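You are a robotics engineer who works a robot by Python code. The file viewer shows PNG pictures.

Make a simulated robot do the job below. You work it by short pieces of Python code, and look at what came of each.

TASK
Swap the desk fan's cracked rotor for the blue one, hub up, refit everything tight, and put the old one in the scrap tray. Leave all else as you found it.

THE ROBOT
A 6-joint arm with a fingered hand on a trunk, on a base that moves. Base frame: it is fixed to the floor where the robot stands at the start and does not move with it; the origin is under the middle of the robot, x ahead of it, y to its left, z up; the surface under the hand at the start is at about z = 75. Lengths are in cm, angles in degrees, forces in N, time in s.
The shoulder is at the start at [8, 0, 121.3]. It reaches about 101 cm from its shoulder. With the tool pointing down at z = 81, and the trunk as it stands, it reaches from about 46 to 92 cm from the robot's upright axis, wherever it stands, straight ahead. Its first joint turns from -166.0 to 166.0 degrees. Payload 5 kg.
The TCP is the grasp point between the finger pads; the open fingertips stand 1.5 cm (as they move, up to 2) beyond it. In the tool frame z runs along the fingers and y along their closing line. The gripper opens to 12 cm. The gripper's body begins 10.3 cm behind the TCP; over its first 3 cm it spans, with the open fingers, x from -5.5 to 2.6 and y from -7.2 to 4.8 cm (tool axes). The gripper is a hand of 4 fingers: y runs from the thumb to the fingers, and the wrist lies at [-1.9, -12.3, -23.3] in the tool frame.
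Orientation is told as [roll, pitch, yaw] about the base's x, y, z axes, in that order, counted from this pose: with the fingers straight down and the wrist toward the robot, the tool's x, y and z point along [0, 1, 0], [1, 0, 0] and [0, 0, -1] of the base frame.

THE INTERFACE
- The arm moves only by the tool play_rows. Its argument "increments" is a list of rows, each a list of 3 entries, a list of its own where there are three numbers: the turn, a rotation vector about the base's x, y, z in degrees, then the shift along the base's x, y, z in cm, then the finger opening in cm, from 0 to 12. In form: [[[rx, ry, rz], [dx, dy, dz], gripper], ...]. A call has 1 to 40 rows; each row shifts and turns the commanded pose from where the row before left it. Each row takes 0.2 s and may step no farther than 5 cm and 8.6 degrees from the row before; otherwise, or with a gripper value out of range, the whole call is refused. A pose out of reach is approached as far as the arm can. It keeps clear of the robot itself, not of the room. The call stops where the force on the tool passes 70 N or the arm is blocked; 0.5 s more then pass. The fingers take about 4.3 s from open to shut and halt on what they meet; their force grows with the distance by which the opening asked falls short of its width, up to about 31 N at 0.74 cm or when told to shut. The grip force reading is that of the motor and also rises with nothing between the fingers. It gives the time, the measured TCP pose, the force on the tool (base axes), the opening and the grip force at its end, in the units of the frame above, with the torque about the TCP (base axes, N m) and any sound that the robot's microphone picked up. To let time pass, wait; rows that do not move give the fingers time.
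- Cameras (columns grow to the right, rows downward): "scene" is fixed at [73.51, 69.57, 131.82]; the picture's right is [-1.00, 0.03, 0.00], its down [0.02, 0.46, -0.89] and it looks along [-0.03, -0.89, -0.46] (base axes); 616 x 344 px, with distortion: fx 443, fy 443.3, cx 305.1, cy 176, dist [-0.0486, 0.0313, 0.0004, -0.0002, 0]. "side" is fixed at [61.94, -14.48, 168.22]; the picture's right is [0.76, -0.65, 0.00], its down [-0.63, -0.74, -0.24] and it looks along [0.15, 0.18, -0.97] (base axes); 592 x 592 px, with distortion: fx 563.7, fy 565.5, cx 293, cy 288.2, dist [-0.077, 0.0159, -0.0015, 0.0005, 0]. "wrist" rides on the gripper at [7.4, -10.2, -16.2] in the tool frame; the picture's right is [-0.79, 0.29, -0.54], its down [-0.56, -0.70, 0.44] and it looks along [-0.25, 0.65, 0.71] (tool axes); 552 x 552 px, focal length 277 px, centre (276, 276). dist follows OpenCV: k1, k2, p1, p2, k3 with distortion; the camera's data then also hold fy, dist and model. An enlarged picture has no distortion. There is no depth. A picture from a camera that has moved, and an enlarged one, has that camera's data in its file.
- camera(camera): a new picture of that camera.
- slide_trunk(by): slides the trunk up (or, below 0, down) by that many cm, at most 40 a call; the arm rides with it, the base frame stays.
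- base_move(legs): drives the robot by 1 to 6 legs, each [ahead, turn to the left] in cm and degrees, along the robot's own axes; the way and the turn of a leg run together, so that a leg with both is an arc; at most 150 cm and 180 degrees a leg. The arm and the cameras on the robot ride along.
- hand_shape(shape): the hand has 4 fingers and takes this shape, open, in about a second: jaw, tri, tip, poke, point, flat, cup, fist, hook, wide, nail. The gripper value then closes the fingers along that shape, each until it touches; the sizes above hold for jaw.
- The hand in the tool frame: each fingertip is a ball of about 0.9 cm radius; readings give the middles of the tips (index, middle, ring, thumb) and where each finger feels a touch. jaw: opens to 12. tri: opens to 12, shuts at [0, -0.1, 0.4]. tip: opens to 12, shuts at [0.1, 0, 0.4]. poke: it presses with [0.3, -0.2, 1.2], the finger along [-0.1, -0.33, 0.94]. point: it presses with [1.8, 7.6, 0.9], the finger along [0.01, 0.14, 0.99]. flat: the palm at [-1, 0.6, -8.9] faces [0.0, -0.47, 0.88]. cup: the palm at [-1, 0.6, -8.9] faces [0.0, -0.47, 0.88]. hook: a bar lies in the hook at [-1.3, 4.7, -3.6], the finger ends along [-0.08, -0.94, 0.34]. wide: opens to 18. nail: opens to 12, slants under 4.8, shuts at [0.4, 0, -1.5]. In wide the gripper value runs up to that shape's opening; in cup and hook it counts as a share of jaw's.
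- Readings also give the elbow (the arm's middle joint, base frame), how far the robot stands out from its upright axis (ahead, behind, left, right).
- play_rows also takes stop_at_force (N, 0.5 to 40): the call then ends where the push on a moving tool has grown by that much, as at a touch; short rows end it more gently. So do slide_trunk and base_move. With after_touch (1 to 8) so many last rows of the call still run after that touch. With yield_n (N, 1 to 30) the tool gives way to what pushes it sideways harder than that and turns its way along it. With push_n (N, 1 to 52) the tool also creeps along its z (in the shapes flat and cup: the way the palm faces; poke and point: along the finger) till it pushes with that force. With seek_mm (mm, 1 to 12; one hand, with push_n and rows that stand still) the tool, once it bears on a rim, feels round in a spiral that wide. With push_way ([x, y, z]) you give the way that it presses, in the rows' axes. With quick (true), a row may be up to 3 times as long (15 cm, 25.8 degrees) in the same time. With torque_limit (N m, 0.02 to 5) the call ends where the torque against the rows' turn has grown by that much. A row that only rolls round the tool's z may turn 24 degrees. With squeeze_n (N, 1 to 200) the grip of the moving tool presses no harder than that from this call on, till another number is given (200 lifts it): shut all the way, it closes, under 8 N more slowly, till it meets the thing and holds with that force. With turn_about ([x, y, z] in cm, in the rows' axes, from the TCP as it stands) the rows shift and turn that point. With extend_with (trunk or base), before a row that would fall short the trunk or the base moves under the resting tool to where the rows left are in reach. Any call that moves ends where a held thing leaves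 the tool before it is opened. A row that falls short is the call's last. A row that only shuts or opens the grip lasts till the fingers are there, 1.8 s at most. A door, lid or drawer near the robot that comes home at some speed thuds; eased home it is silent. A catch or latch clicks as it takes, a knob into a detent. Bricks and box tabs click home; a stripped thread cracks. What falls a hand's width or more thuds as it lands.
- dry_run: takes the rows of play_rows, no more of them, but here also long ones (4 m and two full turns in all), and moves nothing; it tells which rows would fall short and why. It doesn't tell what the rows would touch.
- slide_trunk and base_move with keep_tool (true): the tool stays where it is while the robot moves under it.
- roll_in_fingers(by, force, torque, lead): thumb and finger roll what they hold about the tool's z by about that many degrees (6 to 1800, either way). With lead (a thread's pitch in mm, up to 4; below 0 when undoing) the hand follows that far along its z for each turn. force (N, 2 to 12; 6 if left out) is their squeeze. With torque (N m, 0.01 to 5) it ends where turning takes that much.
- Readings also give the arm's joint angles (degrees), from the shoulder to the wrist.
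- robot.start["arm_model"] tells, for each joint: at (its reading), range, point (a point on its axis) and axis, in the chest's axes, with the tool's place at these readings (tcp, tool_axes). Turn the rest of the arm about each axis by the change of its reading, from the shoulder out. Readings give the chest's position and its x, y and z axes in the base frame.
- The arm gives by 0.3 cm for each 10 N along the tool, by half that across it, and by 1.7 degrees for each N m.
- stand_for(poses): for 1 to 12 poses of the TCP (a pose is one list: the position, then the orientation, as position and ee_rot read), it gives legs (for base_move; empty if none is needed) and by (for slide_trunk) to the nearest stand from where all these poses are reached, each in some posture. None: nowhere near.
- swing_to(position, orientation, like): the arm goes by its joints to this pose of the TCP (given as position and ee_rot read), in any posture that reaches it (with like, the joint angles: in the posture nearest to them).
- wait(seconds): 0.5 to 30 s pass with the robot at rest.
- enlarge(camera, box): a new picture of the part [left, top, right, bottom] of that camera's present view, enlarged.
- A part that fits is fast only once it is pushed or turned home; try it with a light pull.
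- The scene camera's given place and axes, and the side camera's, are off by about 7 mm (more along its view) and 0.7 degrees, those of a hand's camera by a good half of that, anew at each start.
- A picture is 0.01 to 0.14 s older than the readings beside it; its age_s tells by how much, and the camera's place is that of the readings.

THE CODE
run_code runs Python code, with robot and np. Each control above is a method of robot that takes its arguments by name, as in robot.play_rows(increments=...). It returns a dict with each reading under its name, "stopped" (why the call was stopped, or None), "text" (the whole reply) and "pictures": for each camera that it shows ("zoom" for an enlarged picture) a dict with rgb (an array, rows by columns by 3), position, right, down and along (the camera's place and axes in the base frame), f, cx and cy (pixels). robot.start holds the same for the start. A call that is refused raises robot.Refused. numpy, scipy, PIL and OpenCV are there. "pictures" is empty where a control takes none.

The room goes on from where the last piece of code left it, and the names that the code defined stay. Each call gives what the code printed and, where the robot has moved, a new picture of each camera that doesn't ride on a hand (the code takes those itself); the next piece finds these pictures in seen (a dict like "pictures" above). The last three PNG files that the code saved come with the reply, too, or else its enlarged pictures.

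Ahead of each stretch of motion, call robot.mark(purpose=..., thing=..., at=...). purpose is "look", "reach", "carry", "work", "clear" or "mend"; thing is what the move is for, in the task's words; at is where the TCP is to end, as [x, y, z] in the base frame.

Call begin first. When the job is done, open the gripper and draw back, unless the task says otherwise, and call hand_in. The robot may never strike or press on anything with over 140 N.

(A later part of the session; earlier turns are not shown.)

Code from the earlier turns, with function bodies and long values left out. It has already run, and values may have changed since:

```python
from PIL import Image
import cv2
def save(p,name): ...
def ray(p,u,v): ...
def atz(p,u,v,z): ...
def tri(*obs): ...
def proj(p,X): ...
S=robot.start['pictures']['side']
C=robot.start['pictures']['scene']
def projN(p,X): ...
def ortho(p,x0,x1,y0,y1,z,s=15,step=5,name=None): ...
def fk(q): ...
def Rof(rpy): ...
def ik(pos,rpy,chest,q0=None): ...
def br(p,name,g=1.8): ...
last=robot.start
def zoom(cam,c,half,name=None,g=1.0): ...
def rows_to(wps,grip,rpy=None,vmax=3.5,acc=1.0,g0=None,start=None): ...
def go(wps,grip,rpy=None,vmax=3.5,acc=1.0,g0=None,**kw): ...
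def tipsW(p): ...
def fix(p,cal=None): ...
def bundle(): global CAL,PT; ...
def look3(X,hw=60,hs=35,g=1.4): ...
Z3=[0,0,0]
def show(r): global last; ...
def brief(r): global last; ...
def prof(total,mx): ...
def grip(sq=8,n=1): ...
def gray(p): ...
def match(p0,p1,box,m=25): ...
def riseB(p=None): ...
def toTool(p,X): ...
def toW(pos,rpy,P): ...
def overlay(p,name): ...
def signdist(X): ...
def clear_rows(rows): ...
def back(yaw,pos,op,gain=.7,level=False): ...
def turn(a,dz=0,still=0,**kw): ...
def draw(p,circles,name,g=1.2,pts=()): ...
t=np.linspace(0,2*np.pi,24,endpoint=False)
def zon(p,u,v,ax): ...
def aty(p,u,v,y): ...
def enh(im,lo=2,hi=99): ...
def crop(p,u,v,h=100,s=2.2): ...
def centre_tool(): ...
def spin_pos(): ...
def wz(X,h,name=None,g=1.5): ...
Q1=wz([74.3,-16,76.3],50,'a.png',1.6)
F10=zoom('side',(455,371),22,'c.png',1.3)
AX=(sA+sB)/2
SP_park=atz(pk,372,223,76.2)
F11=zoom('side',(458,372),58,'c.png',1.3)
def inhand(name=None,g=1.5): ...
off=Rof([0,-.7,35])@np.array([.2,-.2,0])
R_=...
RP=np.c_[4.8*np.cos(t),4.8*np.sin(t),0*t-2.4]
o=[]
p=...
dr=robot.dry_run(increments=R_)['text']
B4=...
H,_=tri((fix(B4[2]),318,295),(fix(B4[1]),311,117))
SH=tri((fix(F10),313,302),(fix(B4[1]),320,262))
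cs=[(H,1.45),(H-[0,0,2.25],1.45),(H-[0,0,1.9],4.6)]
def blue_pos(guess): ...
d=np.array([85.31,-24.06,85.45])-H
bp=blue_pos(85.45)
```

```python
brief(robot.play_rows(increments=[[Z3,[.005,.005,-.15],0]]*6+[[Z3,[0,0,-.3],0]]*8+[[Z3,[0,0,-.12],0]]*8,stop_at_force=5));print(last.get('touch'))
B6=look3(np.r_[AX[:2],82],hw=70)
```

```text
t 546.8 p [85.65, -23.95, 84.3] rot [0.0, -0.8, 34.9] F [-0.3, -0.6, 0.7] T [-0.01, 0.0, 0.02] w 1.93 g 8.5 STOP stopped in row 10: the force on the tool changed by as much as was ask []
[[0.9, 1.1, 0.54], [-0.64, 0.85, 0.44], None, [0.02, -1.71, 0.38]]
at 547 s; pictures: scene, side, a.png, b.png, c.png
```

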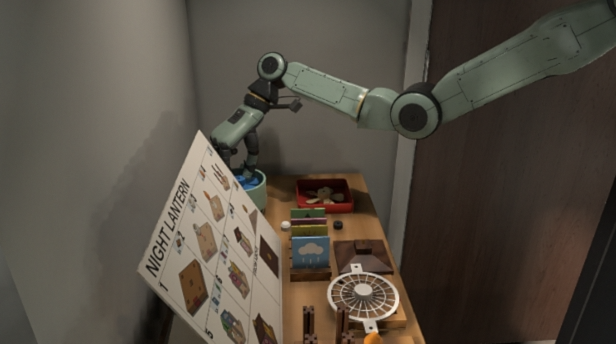

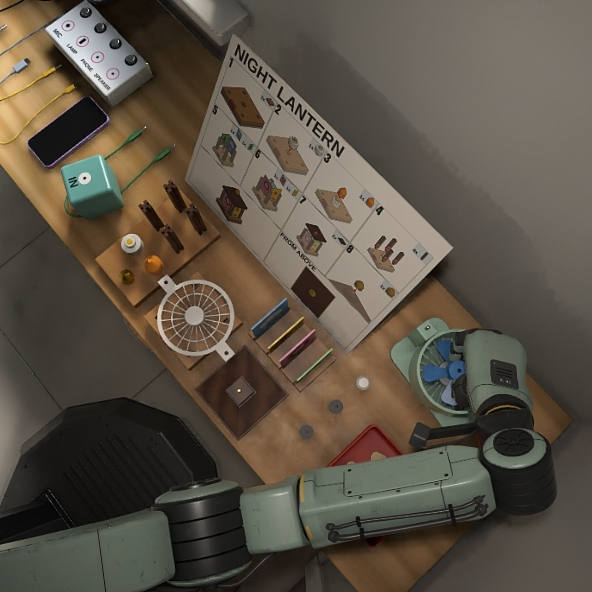

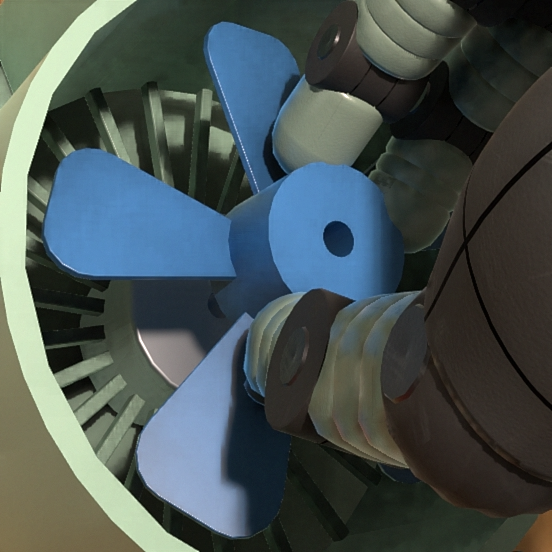

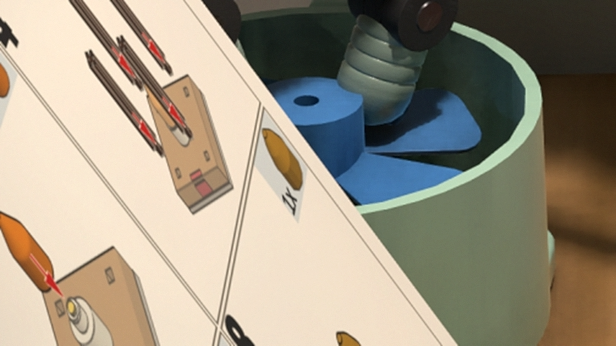

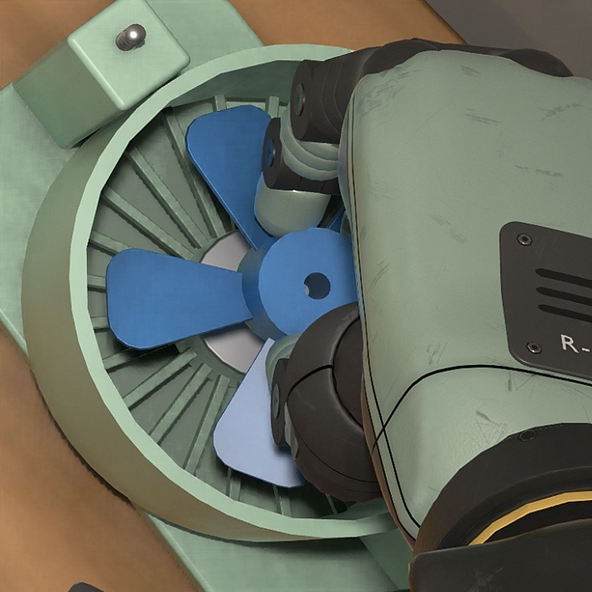

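```python
H2,_=tri((fix(B6[2]),317,286),(fix(B6[1]),305,101));print(H2,_)
cs=[(H2,1.45),(H2-[0,0,2.25],1.45),(H2-[0,0,1.9],4.6)]
draw(B6[0],cs,'a.png');draw(B6[2],cs,'b.png')
im=cv2.resize(F11['rgb'][260:330,230:310],None,fx=7,fy=7,interpolation=cv2.INTER_CUBIC)
im2=cv2.resize(B4[0]['rgb'][285:355,160:240],None,fx=7,fy=7,interpolation=cv2.INTER_CUBIC)
Image.fromarray(np.clip(np.hstack([im*1.6,im2*2.2]),0,255).astype('u1')).save('c.png')
```

```text
[ 85.35 -24.06  84.28] [0.009391207354864619, 0.009391207354876311]
at 547 s; pictures: a.png, b.png, c.png
```

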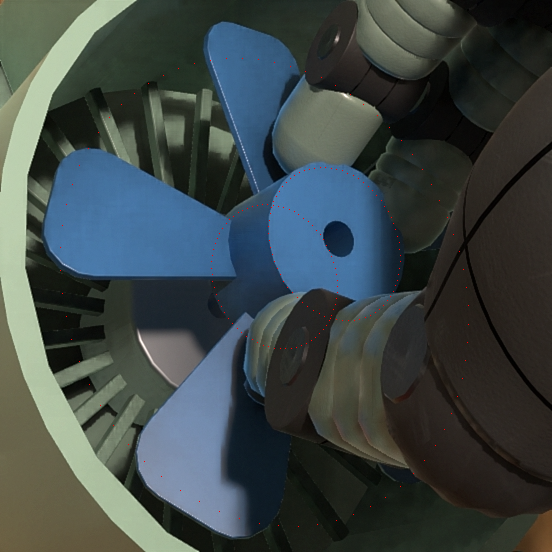

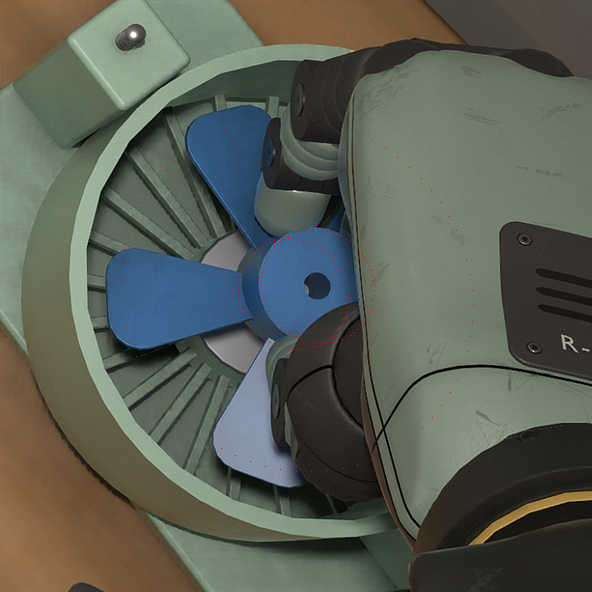

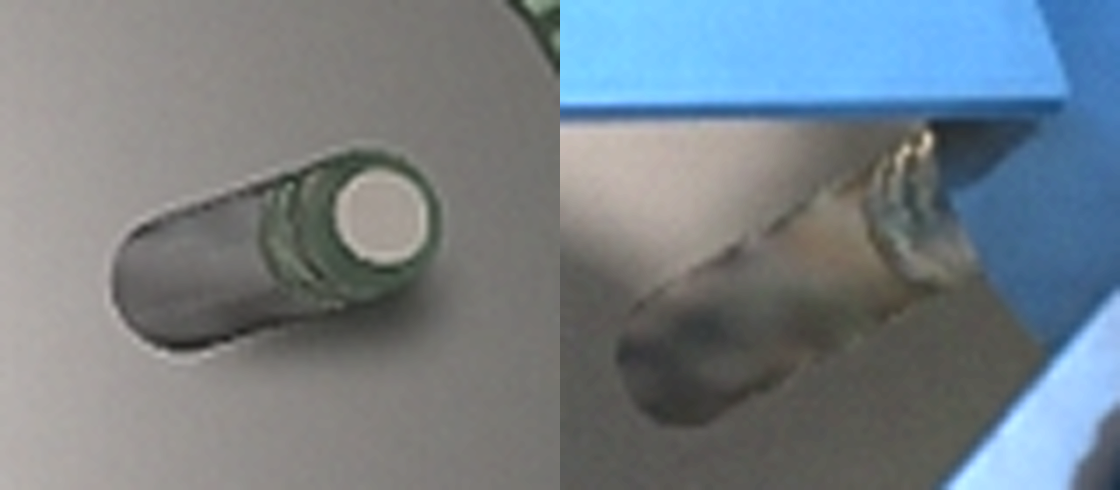

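```python
c=Rof(last['ee_rot'])@np.array([.09,-.32,0])
brief(robot.play_rows(increments=[[[0,0,-2],[-.02,0,-.06],0]]*4+[[[0,0,-2],[0,0,-.15],0]]*3+[[Z3,[0,0,-.25],0]]*5+[[Z3,[0,0,-.12],0]]*8,stop_at_force=6,turn_about=c.tolist()));print(last.get('touch'))
B7=look3(np.r_[AX[:2],82],hw=70)
```

```text
t 551.0 p [85.47, -24.04, 81.91] rot [0.2, -0.9, 21.0] F [2.1, -0.2, 1.9] T [0.01, 0.01, 0.03] w 1.78 g 8.7 STOP stopped in row 19: the force on the tool changed by as much as was ask []
[[0.88, 1.14, 0.58], [-0.74, 0.99, 0.51], None, [-0.15, -1.66, 0.52]]
at 551 s; pictures: scene, side, a.png, b.png, c.png
```

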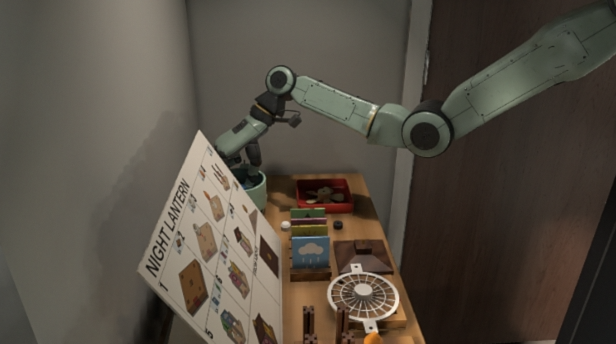

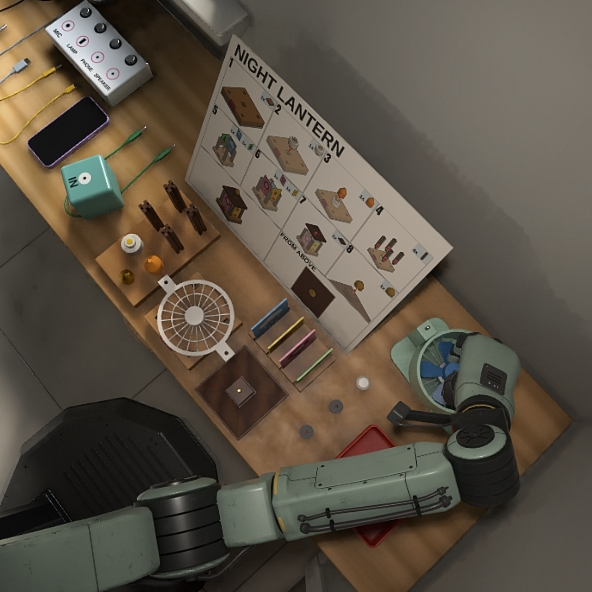

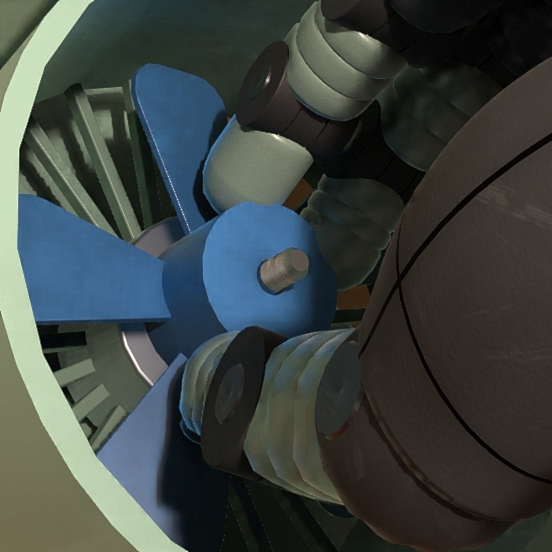

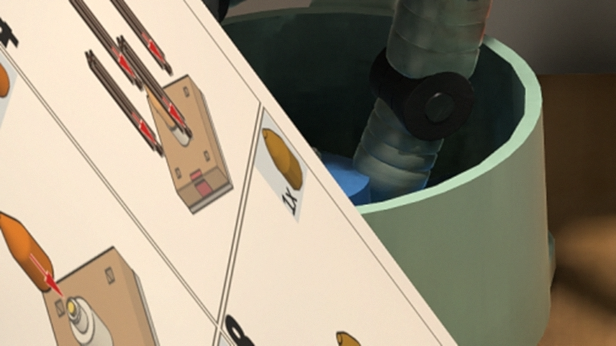

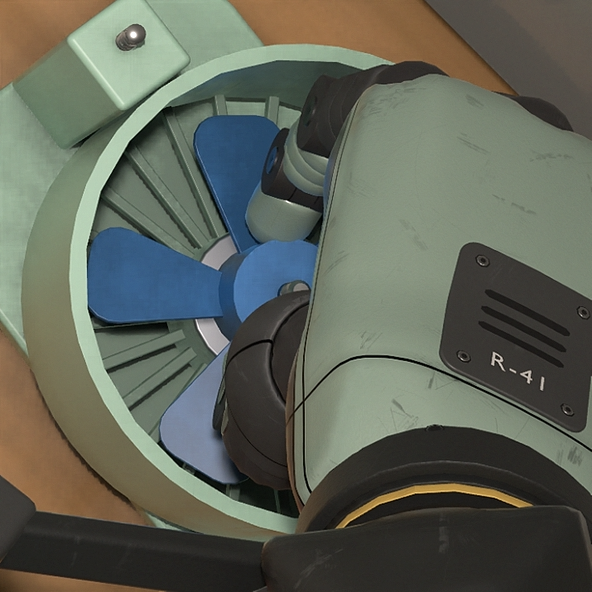

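```python
robot.mark(purpose='clear',thing='blue rotor',at=[85.4,-24,86])
brief(robot.play_rows(increments=[[Z3,Z3,3.4]]))
robot.mark(purpose='reach',thing="spinner cap of the fan's rotor",at=[74.45,-16.2,76.55])
R_=rows_to([[85.3,-24.0,85],[83,-22.7,87.3],[76,-17.3,86],[74.4,-16.2,81],[74.4,-16.2,77.8]],3.4,[0,0,18],vmax=3);print(clear_rows(R_))
brief(robot.play_rows(increments=R_))
U1=wz(SP_park,50,'a.png',1.6)
F12=zoom('side',(458,372),58,'b.png',1.3)
U1c=zoom('scene',proj(fix(C),np.r_[AX[:2],82]),35,'c.png',1.4)
```

```text
t 552.6 p [85.35, -23.97, 81.84] rot [0.2, -1.0, 21.0] F [-0.22, -0.5, 0.69] T [0.03, -0.03, -0.02] w 3.7 g 0.1  []
[9.51 9.32 8.48 7.33 5.61 4.27 3.57 2.85 2.09 1.74 1.65]
t 555.2 p [74.52, -16.27, 77.88] rot [0.1, 0.5, 18.0] F [0.3, -0.1, -0.5] T [0.03, 0.0, 0.0] w 3.5 g 0.0  []
at 555 s; pictures: scene, side, a.png, b.png, c.png
```

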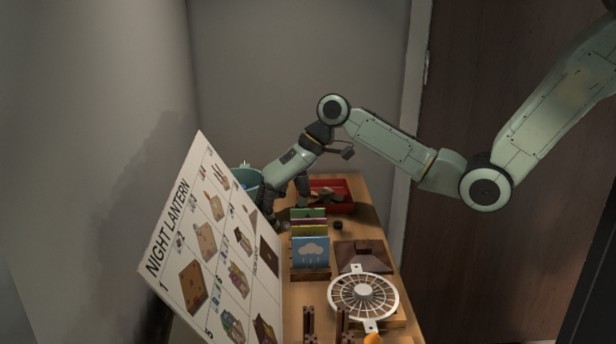

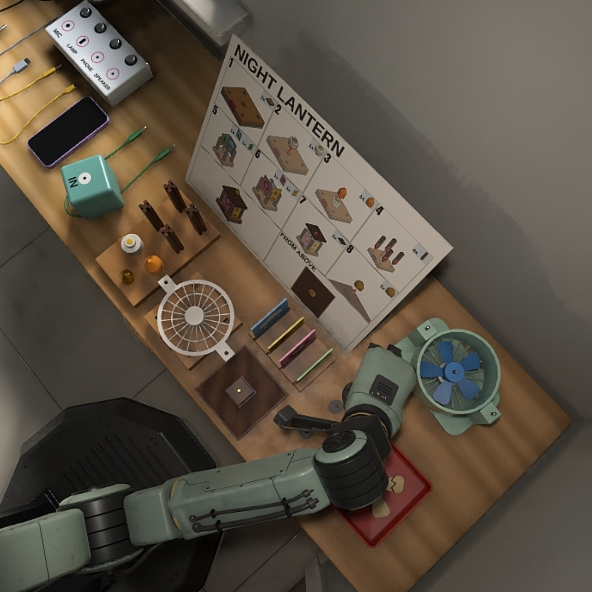

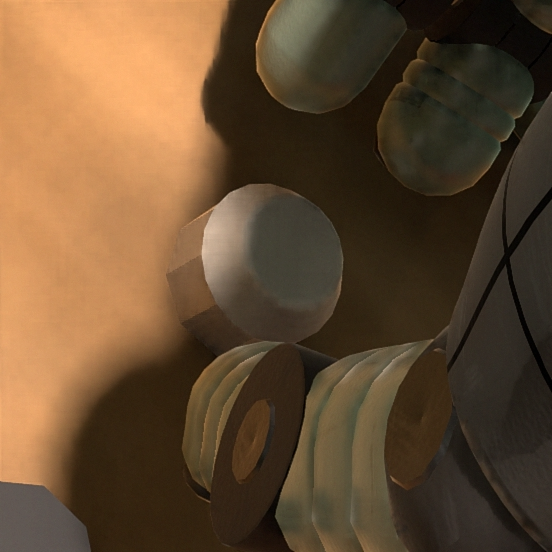

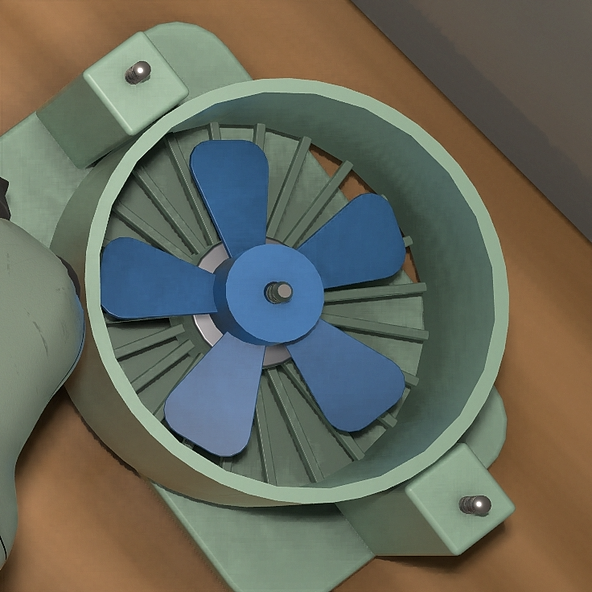

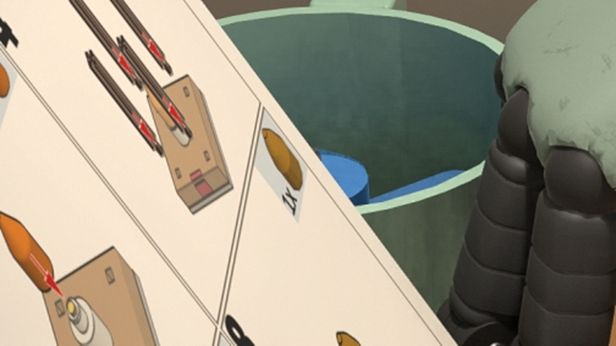

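```python
X=atz(fix(U1),273,263,76.15);print(X,toTool(U1,X),toTool(Q1,atz(fix(Q1),286,274,76.15)))
brief(robot.play_rows(increments=[[Z3,[0,.05,-.35],3.2]]*3+[[Z3,[0,0,-.1],3.2]]*7,stop_at_force=2.5))
grip(8,2);print(last.get('touch'),centre_tool(),last['fingertips'])
U2=inhand('a.png',1.7)
robot.mark(purpose='carry',thing="spinner cap of the fan's rotor",at=[AX[0],AX[1],83.5])
brief(robot.play_rows(increments=[[Z3,[0,0,.4],0],[Z3,[0,0,.8],0],[Z3,[0,0,.8],0]]));print(last.get('touch'),centre_tool())
U3=inhand('b.png',1.7);U3c=zoom('scene',proj(fix(C),last['position']),30,'c.png',1.8)
```

```text
[ 74.56 -16.06  76.15] [0.18 0.12 1.73] [-0.1  -0.06  0.24]
t 557.3 p [74.52, -16.19, 76.58] rot [0.0, 0.5, 18.0] F [1.0, 0.4, 0.2] T [0.01, 0.0, -0.04] w 3.27 g 0.0 STOP stopped in row 8: the force on the tool changed by as much as was aske []
t 559.2 p [74.53, -15.96, 76.63] rot [0.0, 0.3, 18.0] F [-0.15, 0.08, 0.61] T [0.0, -0.03, -0.01] w 1.55 g 8.0  []
[[0.75, 1.11, 0.41], [-0.77, 1.19, 0.45], None, [0.01, -0.86, 0.4]] [0.   0.22] [[1.11, 1.64, 0.47], [-1.05, 1.68, 0.45], [-3.28, -0.78, -7.3], [0.04, -1.58, 0.35]]
t 560.2 p [74.57, -16.11, 78.52] rot [0.0, 0.3, 18.0] F [0.9, -0.5, -0.6] T [0.02, -0.03, 0.0] w 1.49 g 7.8  []
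[[0.72, 1.13, 0.43], [-0.7, 1.21, 0.44], None, [-0.05, -0.88, 0.47]] [0.   0.17]
at 560 s; pictures: scene, side, a.png, b.png, c.png
```

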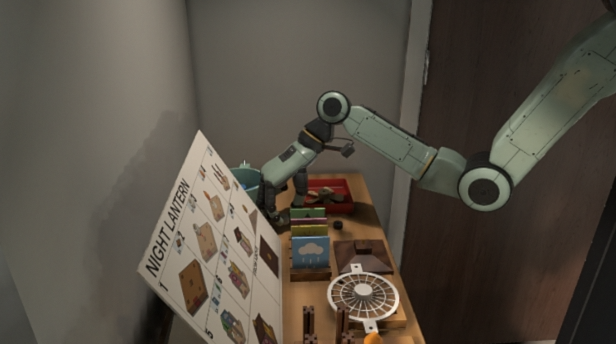

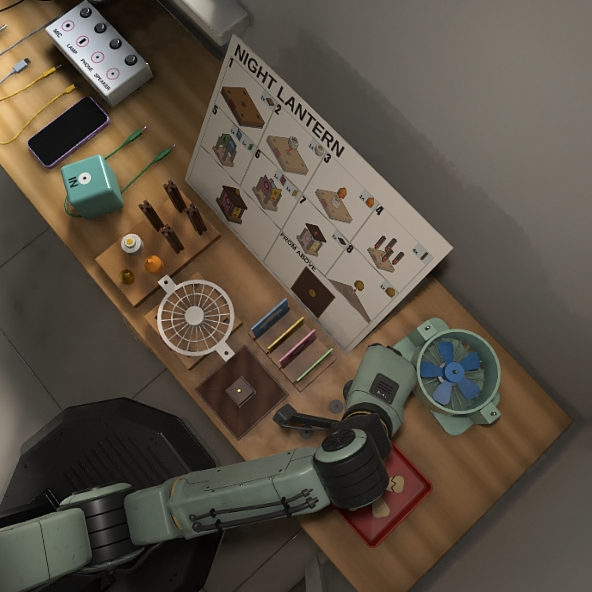

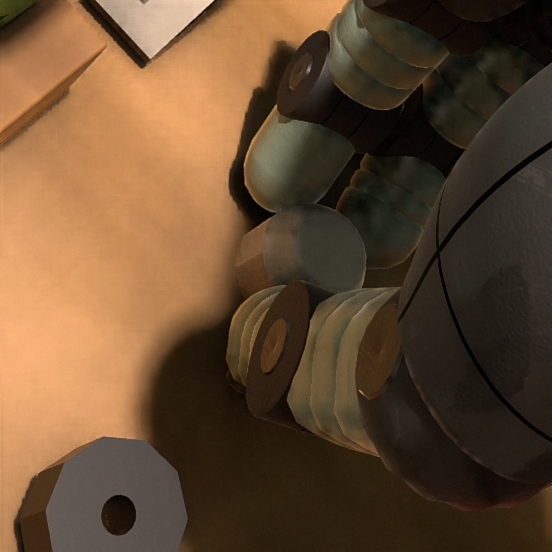

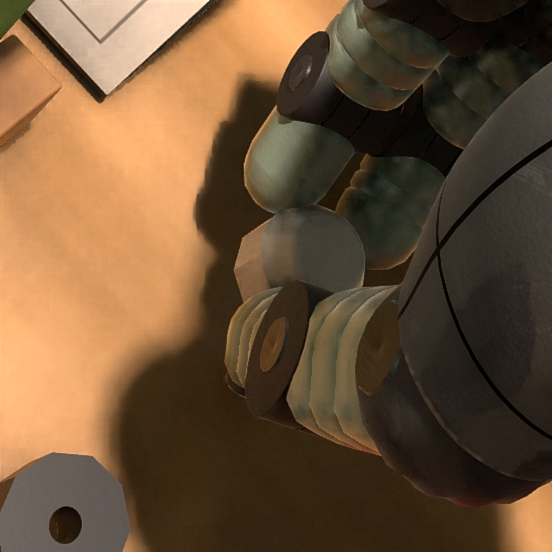

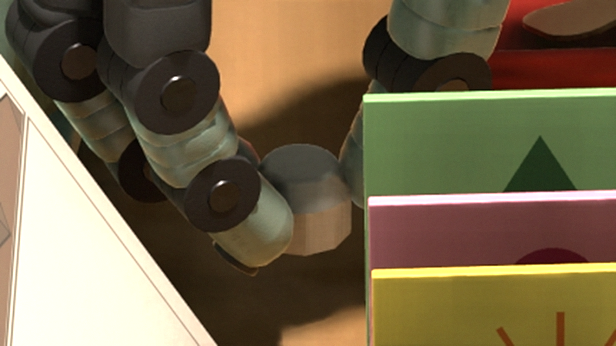

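```python
off=Rof([0,0,41])@np.array([0,.18,0])
R_=rows_to([[74.7,-16.3,82],[77,-18.3,86.5],[83,-22.8,87.6],[AX[0]-off[0],AX[1]-off[1],85.1]],0,[0,0.3,41],vmax=3);print(clear_rows(R_))
brief(robot.play_rows(increments=R_));print(last.get('touch'),centre_tool())
U4=look3(np.r_[AX[:2],84.3],hw=50,hs=20)
U4s=zoom('side',proj(fix(S),np.r_[AX[:2],84.3]),25,'c.png',1.2)
```

```text
[1.66 2.07 2.93 3.65 4.45 5.76 7.42 8.04 8.31]
t 562.5 p [85.08, -24.21, 85.13] rot [0.0, 0.3, 41.2] F [-0.1, -0.4, 0.9] T [0.0, -0.02, 0.02] w 1.49 g 7.9  []
[[0.73, 1.09, 0.41], [-0.72, 1.2, 0.36], None, [0.05, -0.88, 0.51]] [0.   0.17]
at 562 s; pictures: scene, side, a.png, b.png, c.png
```

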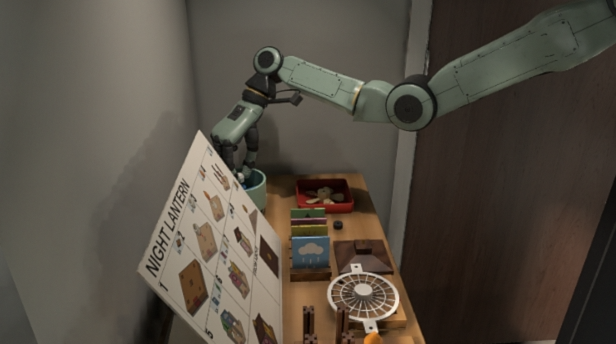

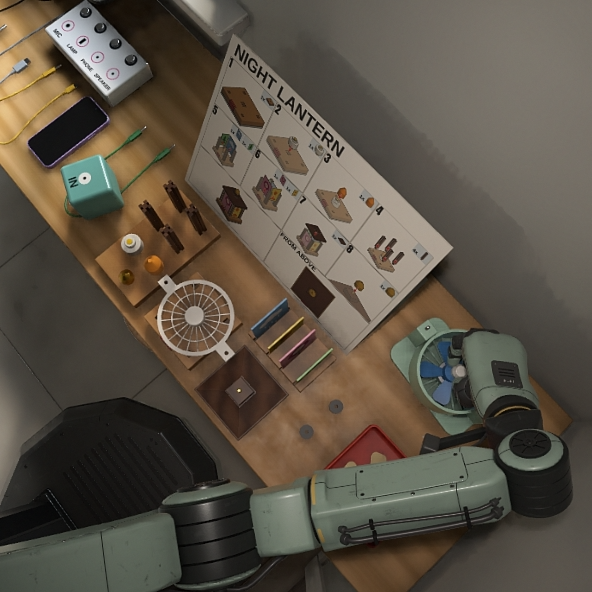

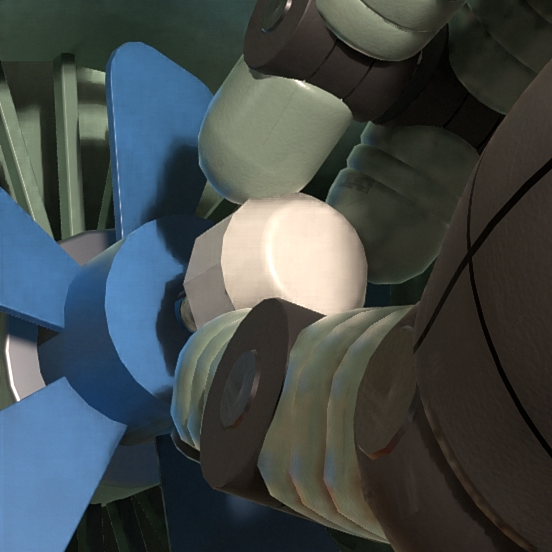

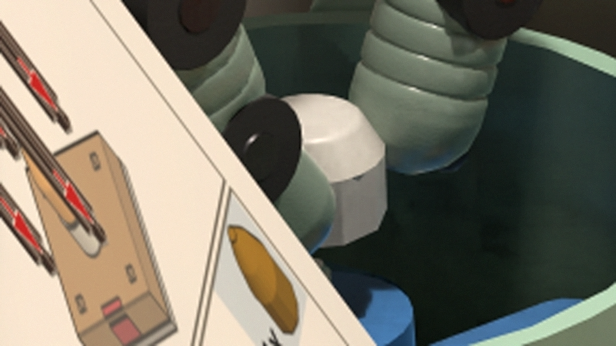

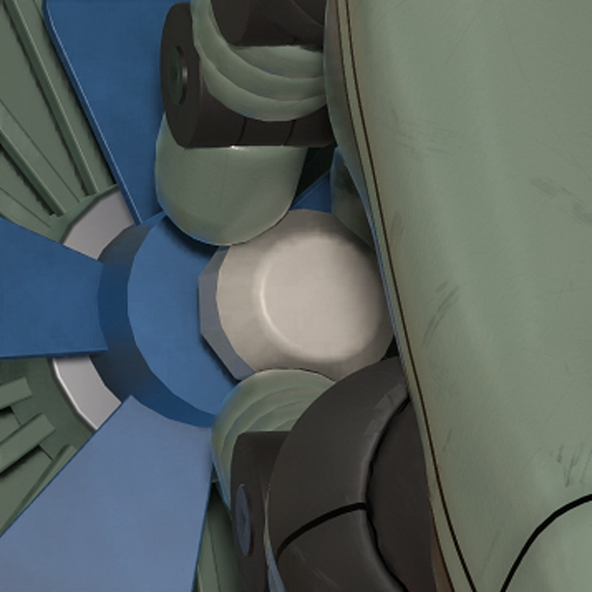

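```python
X,_=tri((fix(U4s),304,298),(fix(U4[1]),315,151));print(X,_)
print(tri((fix(U4s),317,292),(fix(U4[1]),312,110)))
a=np.array([85.31,-24.06,X[2]])
cs=[(a,1.11),(a-[0,0,1.0],1.11),(a+[0,0,.75],.65),(np.r_[a[:2],81.8],1.45)]
draw(U4[0],cs,'a.png',1.1);draw(U4[1],cs,'b.png');draw(U4s,cs,'c.png')
```

```text
[ 85.2  -24.15  84.7 ] [0.040973695735759735, 0.04097369573574127]
(array([ 85.18, -24.11,  85.41]), [0.029958150497120577, 0.029958150497160486])
at 562 s; pictures: a.png, b.png, c.png
```

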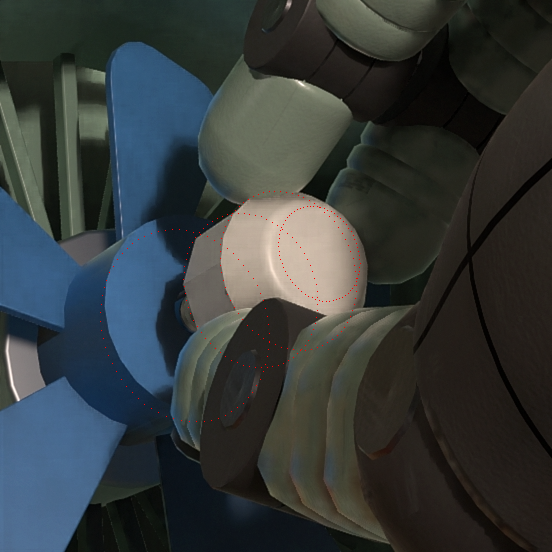

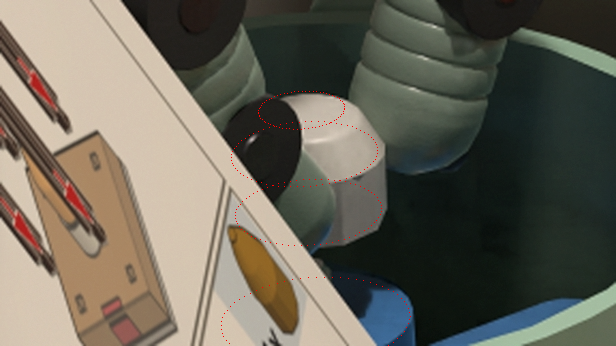

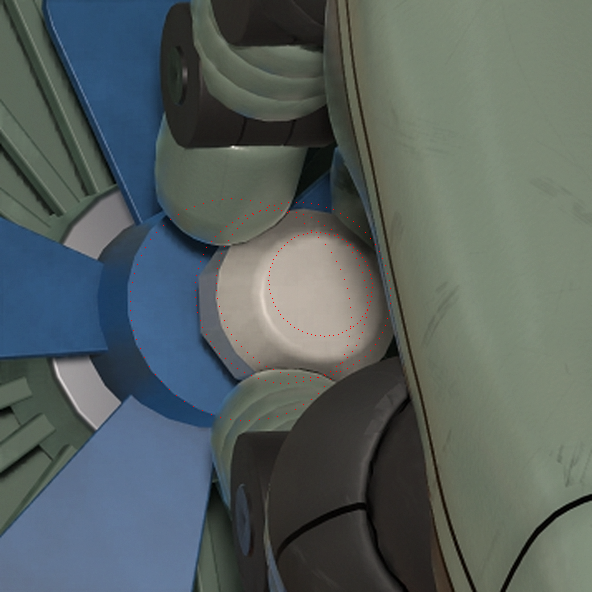

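```python
brief(robot.play_rows(increments=[[Z3,[.03,.04,-.2],0]]*2+[[Z3,[0,0,-.12],0]]*13,stop_at_force=3.5));print(last.get('touch'))
U5=look3(np.r_[AX[:2],84.3],hw=50,hs=20)
U5s=zoom('side',proj(fix(S),np.r_[AX[:2],84.3]),25,'c.png',1.2);print(spin_pos())
```

```text
t 565.6 p [85.23, -24.11, 83.57] rot [-0.1, 0.4, 41.2] F [-0.4, -0.9, 0.5] T [-0.02, 0.04, -0.02] w 1.44 g 8.1 STOP stopped in row 13: the force on the tool changed by as much as was ask []
[[0.67, 1.09, 0.42], [-0.74, 1.14, 0.41], None, [0.04, -0.86, 0.43]]
(array([ 85.22, -24.  ,  83.97]), np.float64(0.2386014051195504), (np.float64(0.8938001990318298), np.float64(0.9766996502876282), np.float64(0.979461133480072)))
at 566 s; pictures: scene, side, a.png, b.png, c.png
```

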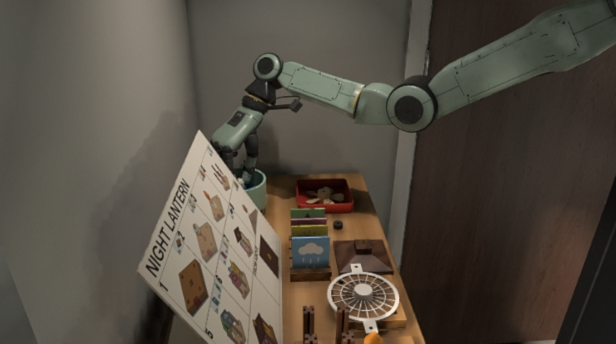

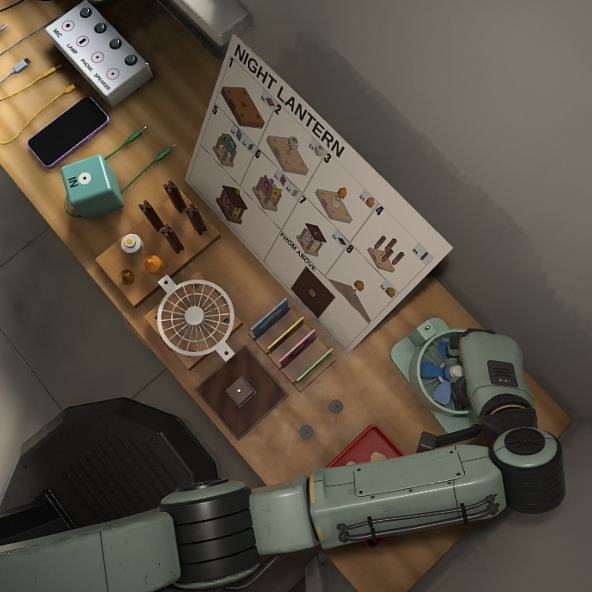

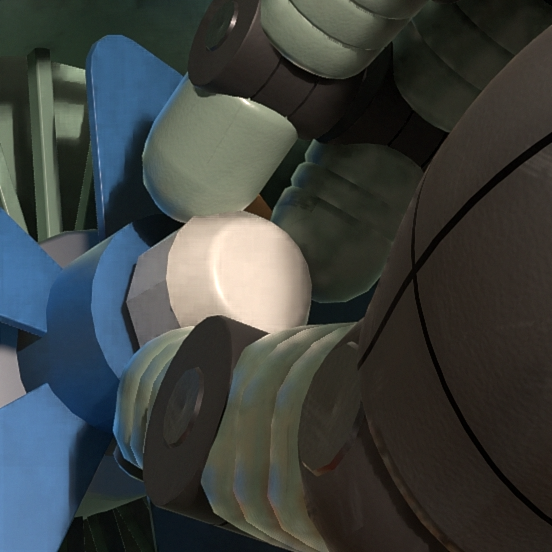

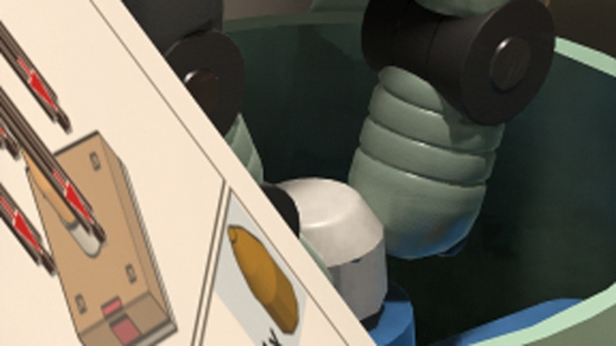

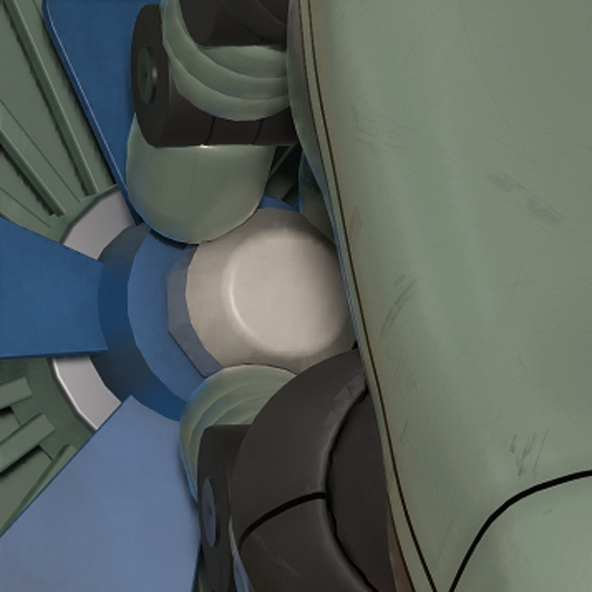

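```python
robot.mark(purpose='work',thing="spinner cap of the fan's rotor",at=[85.3,-24.05,83.2])
def tabout(k=.6): return (Rof(last['ee_rot'])@np.r_[centre_tool()*k,0]).tolist()
turn(-86,-.2,turn_about=tabout(.8),torque_limit=.15)
cS=np.array([85.3,-24.06])
for k in range(3):
    if last['stopped']: break
    back(41,[cS[0],cS[1]-.05,83.4],3.5,gain=.9)
    c,h,_=spin_pos();print(c,round(h,3),np.round(_,2));cS=c[:2]+[.04,-.03]
    grip(8);ct=centre_tool();print('centre',ct,last.get('touch'))
    if np.linalg.norm(ct)>.6: break
    turn(-86,-.12,turn_about=tabout(),torque_limit=.15)
U6=look3(np.r_[AX[:2],83.3],hw=50,hs=20)
```

```text
t 568.5 p [85.31, -23.63, 83.65] rot [-0.2, 0.0, -45.2] F [-1.2, 1.8, 2.1] T [0.01, -0.01, 0.02] w 1.47 g 7.7  []
t 571.5 p [85.12, -24.29, 83.22] rot [-0.4, 0.1, 41.2] F [-1.0, -0.6, 1.2] T [-0.04, 0.01, -0.02] w 3.65 g 0.0  []
[ 85.14 -23.99  83.96] 0.228 [0.84 0.9  0.97]
t 573.4 p [85.17, -24.24, 83.15] rot [-0.2, 0.1, 41.2] F [0.39, 0.56, -0.09] T [0.0, -0.02, -0.01] w 1.5 g 7.1  []
centre [0.18 0.35] [[0.66, 1.32, 0.54], [-0.67, 1.22, 0.42], None, [0.01, -0.81, 0.31]]
t 576.2 p [85.15, -23.97, 83.08] rot [0.0, 0.1, -44.8] F [-2.7, 2.5, 1.7] T [-0.04, -0.04, 0.04] w 1.65 g 8.3  []
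t 579.3 p [85.04, -23.99, 83.33] rot [-0.1, 0.0, 41.2] F [-1.4, 0.0, -0.1] T [-0.02, -0.02, -0.02] w 3.54 g 0.1  []
[ 85.09 -23.95  83.94] 0.207 [0.8  0.9  0.99]
t 581.0 p [85.13, -23.98, 83.27] rot [0.0, 0.0, 41.0] F [0.49, 0.78, 0.25] T [-0.02, -0.01, 0.04] w 1.62 g 6.8  []
centre [-0.28  0.04] [[0.62, 0.88, 0.29], [-0.79, 1.18, 0.49], None, [0.03, -0.86, 0.16]]
t 583.8 p [85.45, -23.9, 83.32] rot [0.3, -0.1, -45.1] F [0.5, 3.8, -0.8] T [0.01, 0.0, 0.01] w 1.42 g 8.4  []
t 586.8 p [85.03, -24.17, 83.34] rot [-0.1, -0.1, 41.3] F [0.5, -0.2, -0.2] T [-0.01, 0.02, 0.03] w 3.51 g 0.0  []
[ 85.   -23.97  83.93] 0.205 [0.77 0.89 0.99]
t 588.7 p [85.08, -24.14, 83.21] rot [-0.1, 0.0, 41.2] F [0.35, 0.54, 0.24] T [-0.03, -0.02, 0.01] w 1.69 g 6.6  []
centre [-0.21  0.26] [[0.65, 1.2, 0.36], [-0.77, 1.35, 0.5], None, [0.16, -0.84, 0.25]]
t 591.6 p [85.31, -23.81, 83.24] rot [0.0, 0.0, -45.2] F [0.9, 4.1, 0.6] T [-0.03, 0.0, 0.05] w 1.6 g 8.1  []
at 592 s; pictures: scene, side, a.png, b.png, c.png
```

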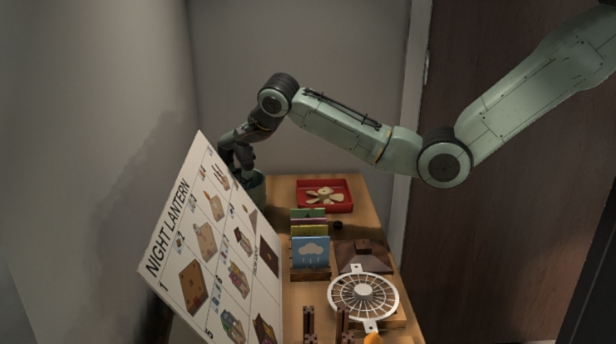

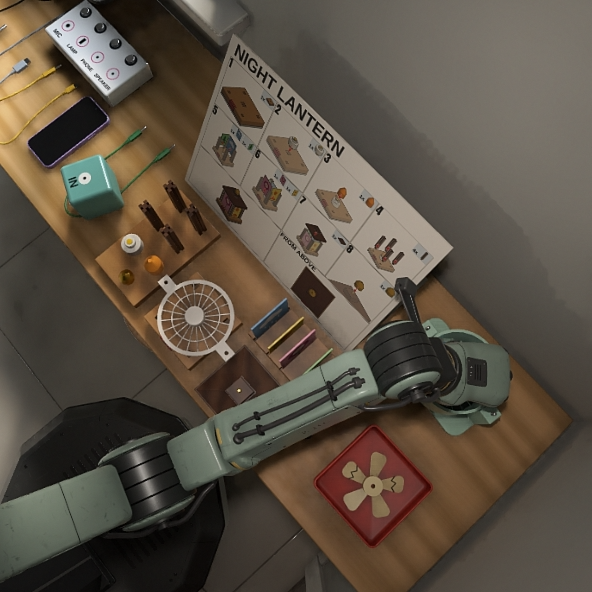

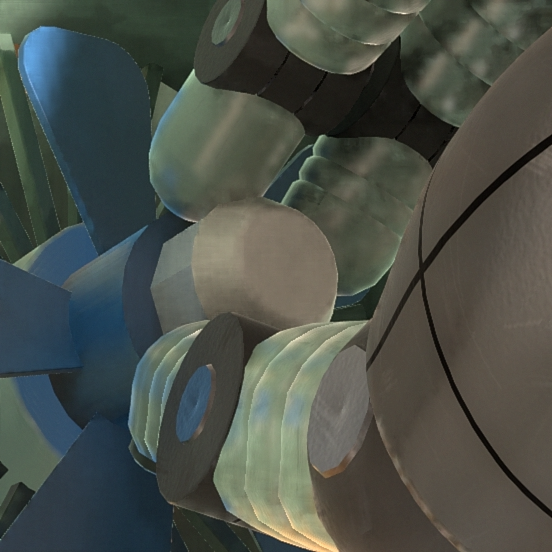

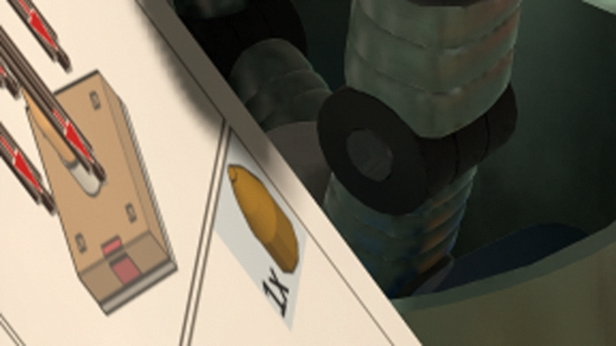

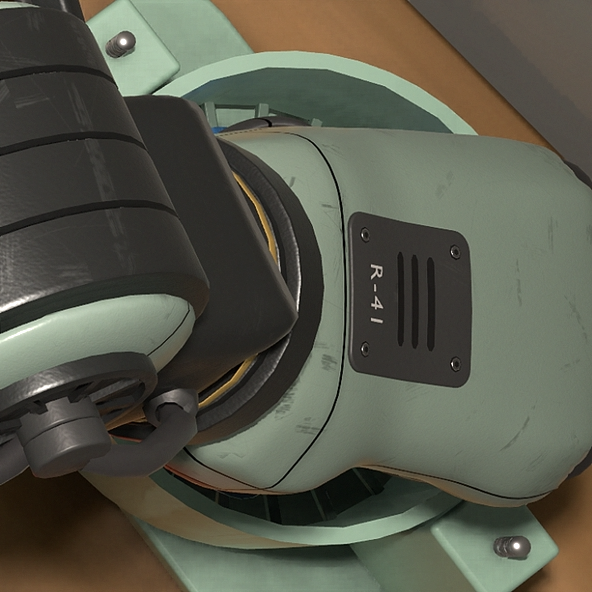

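```python
def turn(a,dz=0,still=0,dxy=(0,0),mx=8.5,**kw):
    A=prof(a,mx)
    return brief(robot.play_rows(increments=[[[0,0,float(x)],[float(dxy[0]*x/a),float(dxy[1]*x/a),float(dz*x/a)],0] for x in A]+[[Z3,Z3,0]]*still,**kw))
nS=4
for k in range(6):
    back(41,[cS[0]+.1,cS[1],83.38-.02*k],3.5,gain=.9)
    c,h,_=spin_pos();print(nS,c,round(h,3),np.round(_,2));cS=c[:2]+[.04,-.03]
    grip(8);ct=centre_tool();print('centre',ct,last.get('touch'))
    if np.linalg.norm(ct)>.6: break
    turn(-86,-.08,dxy=(.03,.1),turn_about=tabout(.5),torque_limit=.12);nS+=1
    if last['stopped']: break
U6=look3(np.r_[AX[:2],83.3],hw=50,hs=20)
```

```text
t 594.6 p [85.0, -23.9, 83.31] rot [-0.2, 0.2, 41.5] F [-0.3, -0.8, -0.7] T [-0.01, -0.03, 0.0] w 3.59 g 0.1  []
4 [ 84.95 -23.96  83.9 ] 0.168 [0.72 0.89 0.99]
t 596.5 p [85.03, -24.11, 83.18] rot [-0.1, 0.3, 41.4] F [0.03, 0.24, 0.14] T [0.01, -0.02, -0.02] w 1.55 g 5.4  []
centre [-0.28  0.33] [[0.53, 1.18, 0.37], [-0.77, 1.29, 0.29], None, [-0.1, -0.83, 0.32]]
t 599.5 p [85.36, -23.69, 83.27] rot [-0.1, 0.0, -44.7] F [-1.3, 2.4, 1.7] T [-0.02, -0.01, 0.03] w 1.38 g 9.0  []
t 602.5 p [85.25, -23.86, 83.12] rot [-0.5, 0.0, 41.4] F [-1.1, -0.1, 0.2] T [-0.01, -0.01, 0.01] w 3.69 g 0.1  []
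5 [ 85.02 -23.98  83.88] 0.15 [0.75 0.89 0.99]
t 604.4 p [85.12, -23.97, 83.07] rot [-0.1, 0.0, 41.2] F [0.11, 0.59, 0.31] T [0.02, -0.04, 0.02] w 1.77 g 5.5  []
centre [-0.35  0.05] [[0.53, 1.01, 0.4], [-0.56, 1.4, 1.18], None, [-0.14, -0.97, 0.36]]
t 607.4 p [85.4, -23.93, 83.02] rot [0.0, -0.2, -44.8] F [4.2, 2.2, 1.3] T [-0.01, -0.03, 0.04] w 1.59 g 8.0  []
t 611.2 p [85.01, -23.79, 83.33] rot [-0.2, 0.2, 41.0] F [-0.2, 0.0, 0.8] T [0.04, -0.01, 0.0] w 3.74 g 0.0  []
6 [ 85.   -23.98  83.86] 0.126 [0.73 0.89 0.99]
t 613.1 p [85.09, -23.83, 83.34] rot [-0.1, 0.1, 40.9] F [-0.44, 0.16, 0.24] T [0.0, -0.03, 0.0] w 1.49 g 5.5  []
centre [-0.43 -0.03] [[0.46, 0.78, 0.26], [-0.92, 1.3, 0.27], None, [-0.19, -0.96, 0.28]]
t 615.9 p [85.58, -23.75, 83.43] rot [0.4, -0.1, -45.3] F [1.5, 4.9, 0.1] T [0.06, 0.02, 0.02] w 1.34 g 8.3  []
t 619.7 p [85.04, -24.02, 83.26] rot [0.0, 0.0, 41.5] F [0.5, -0.5, 0.2] T [-0.01, -0.01, 0.01] w 3.56 g 0.0  []
7 [ 84.93 -24.06  83.85] 0.116 [0.72 0.89 0.99]
t 621.4 p [85.04, -23.85, 83.21] rot [0.0, -0.1, 41.2] F [0.31, 0.53, -0.22] T [0.01, -0.07, 0.02] w 1.34 g 6.3  []
centre [-0.26  0.14] [[0.46, 0.97, 0.34], [-0.58, 1.45, 1.17], None, [-0.14, -1.0, 0.23]]
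t 624.2 p [85.22, -23.91, 83.18] rot [0.1, -0.2, -45.2] F [4.3, 1.2, -0.1] T [-0.04, -0.05, 0.05] w 1.25 g 8.0  []
t 628.0 p [84.89, -24.02, 83.17] rot [-0.5, 0.0, 41.6] F [-0.5, 0.9, -0.2] T [-0.03, -0.02, -0.02] w 3.41 g 0.0  []
8 [ 84.67 -24.13  83.78] 0.054 [0.69 0.87 0.99]
t 629.7 p [84.92, -23.91, 83.09] rot [-0.4, -0.1, 41.4] F [0.37, 0.76, -0.01] T [0.04, -0.04, 0.02] w 1.39 g 6.0  []
centre [-0.28 -0.04] [[0.51, 0.82, 0.37], [-0.8, 1.08, 1.01], None, [-0.19, -1.07, 0.28]]
t 632.5 p [85.4, -24.0, 83.0] rot [-0.1, -0.2, -45.0] F [3.3, 0.8, 0.5] T [-0.09, -0.04, -0.01] w 1.21 g 8.0  []
t 635.5 p [84.74, -23.97, 83.25] rot [-0.2, 0.1, 41.4] F [-0.4, -0.3, 0.7] T [0.0, -0.01, -0.02] w 3.65 g 0.1  []
9 [ 84.55 -24.21  83.76] 0.028 [0.66 0.85 0.99]
t 637.8 p [84.54, -24.0, 83.27] rot [-0.1, 0.1, 41.1] F [-0.15, 0.41, 0.05] T [0.02, -0.02, 0.0] w 1.34 g 5.5  []
centre [-0.63  0.07] [[0.39, 0.74, 0.47], [-0.89, 1.19, 0.28], None, [-0.2, -0.9, 0.23]]
at 638 s; pictures: scene, side, a.png, b.png, c.png
```

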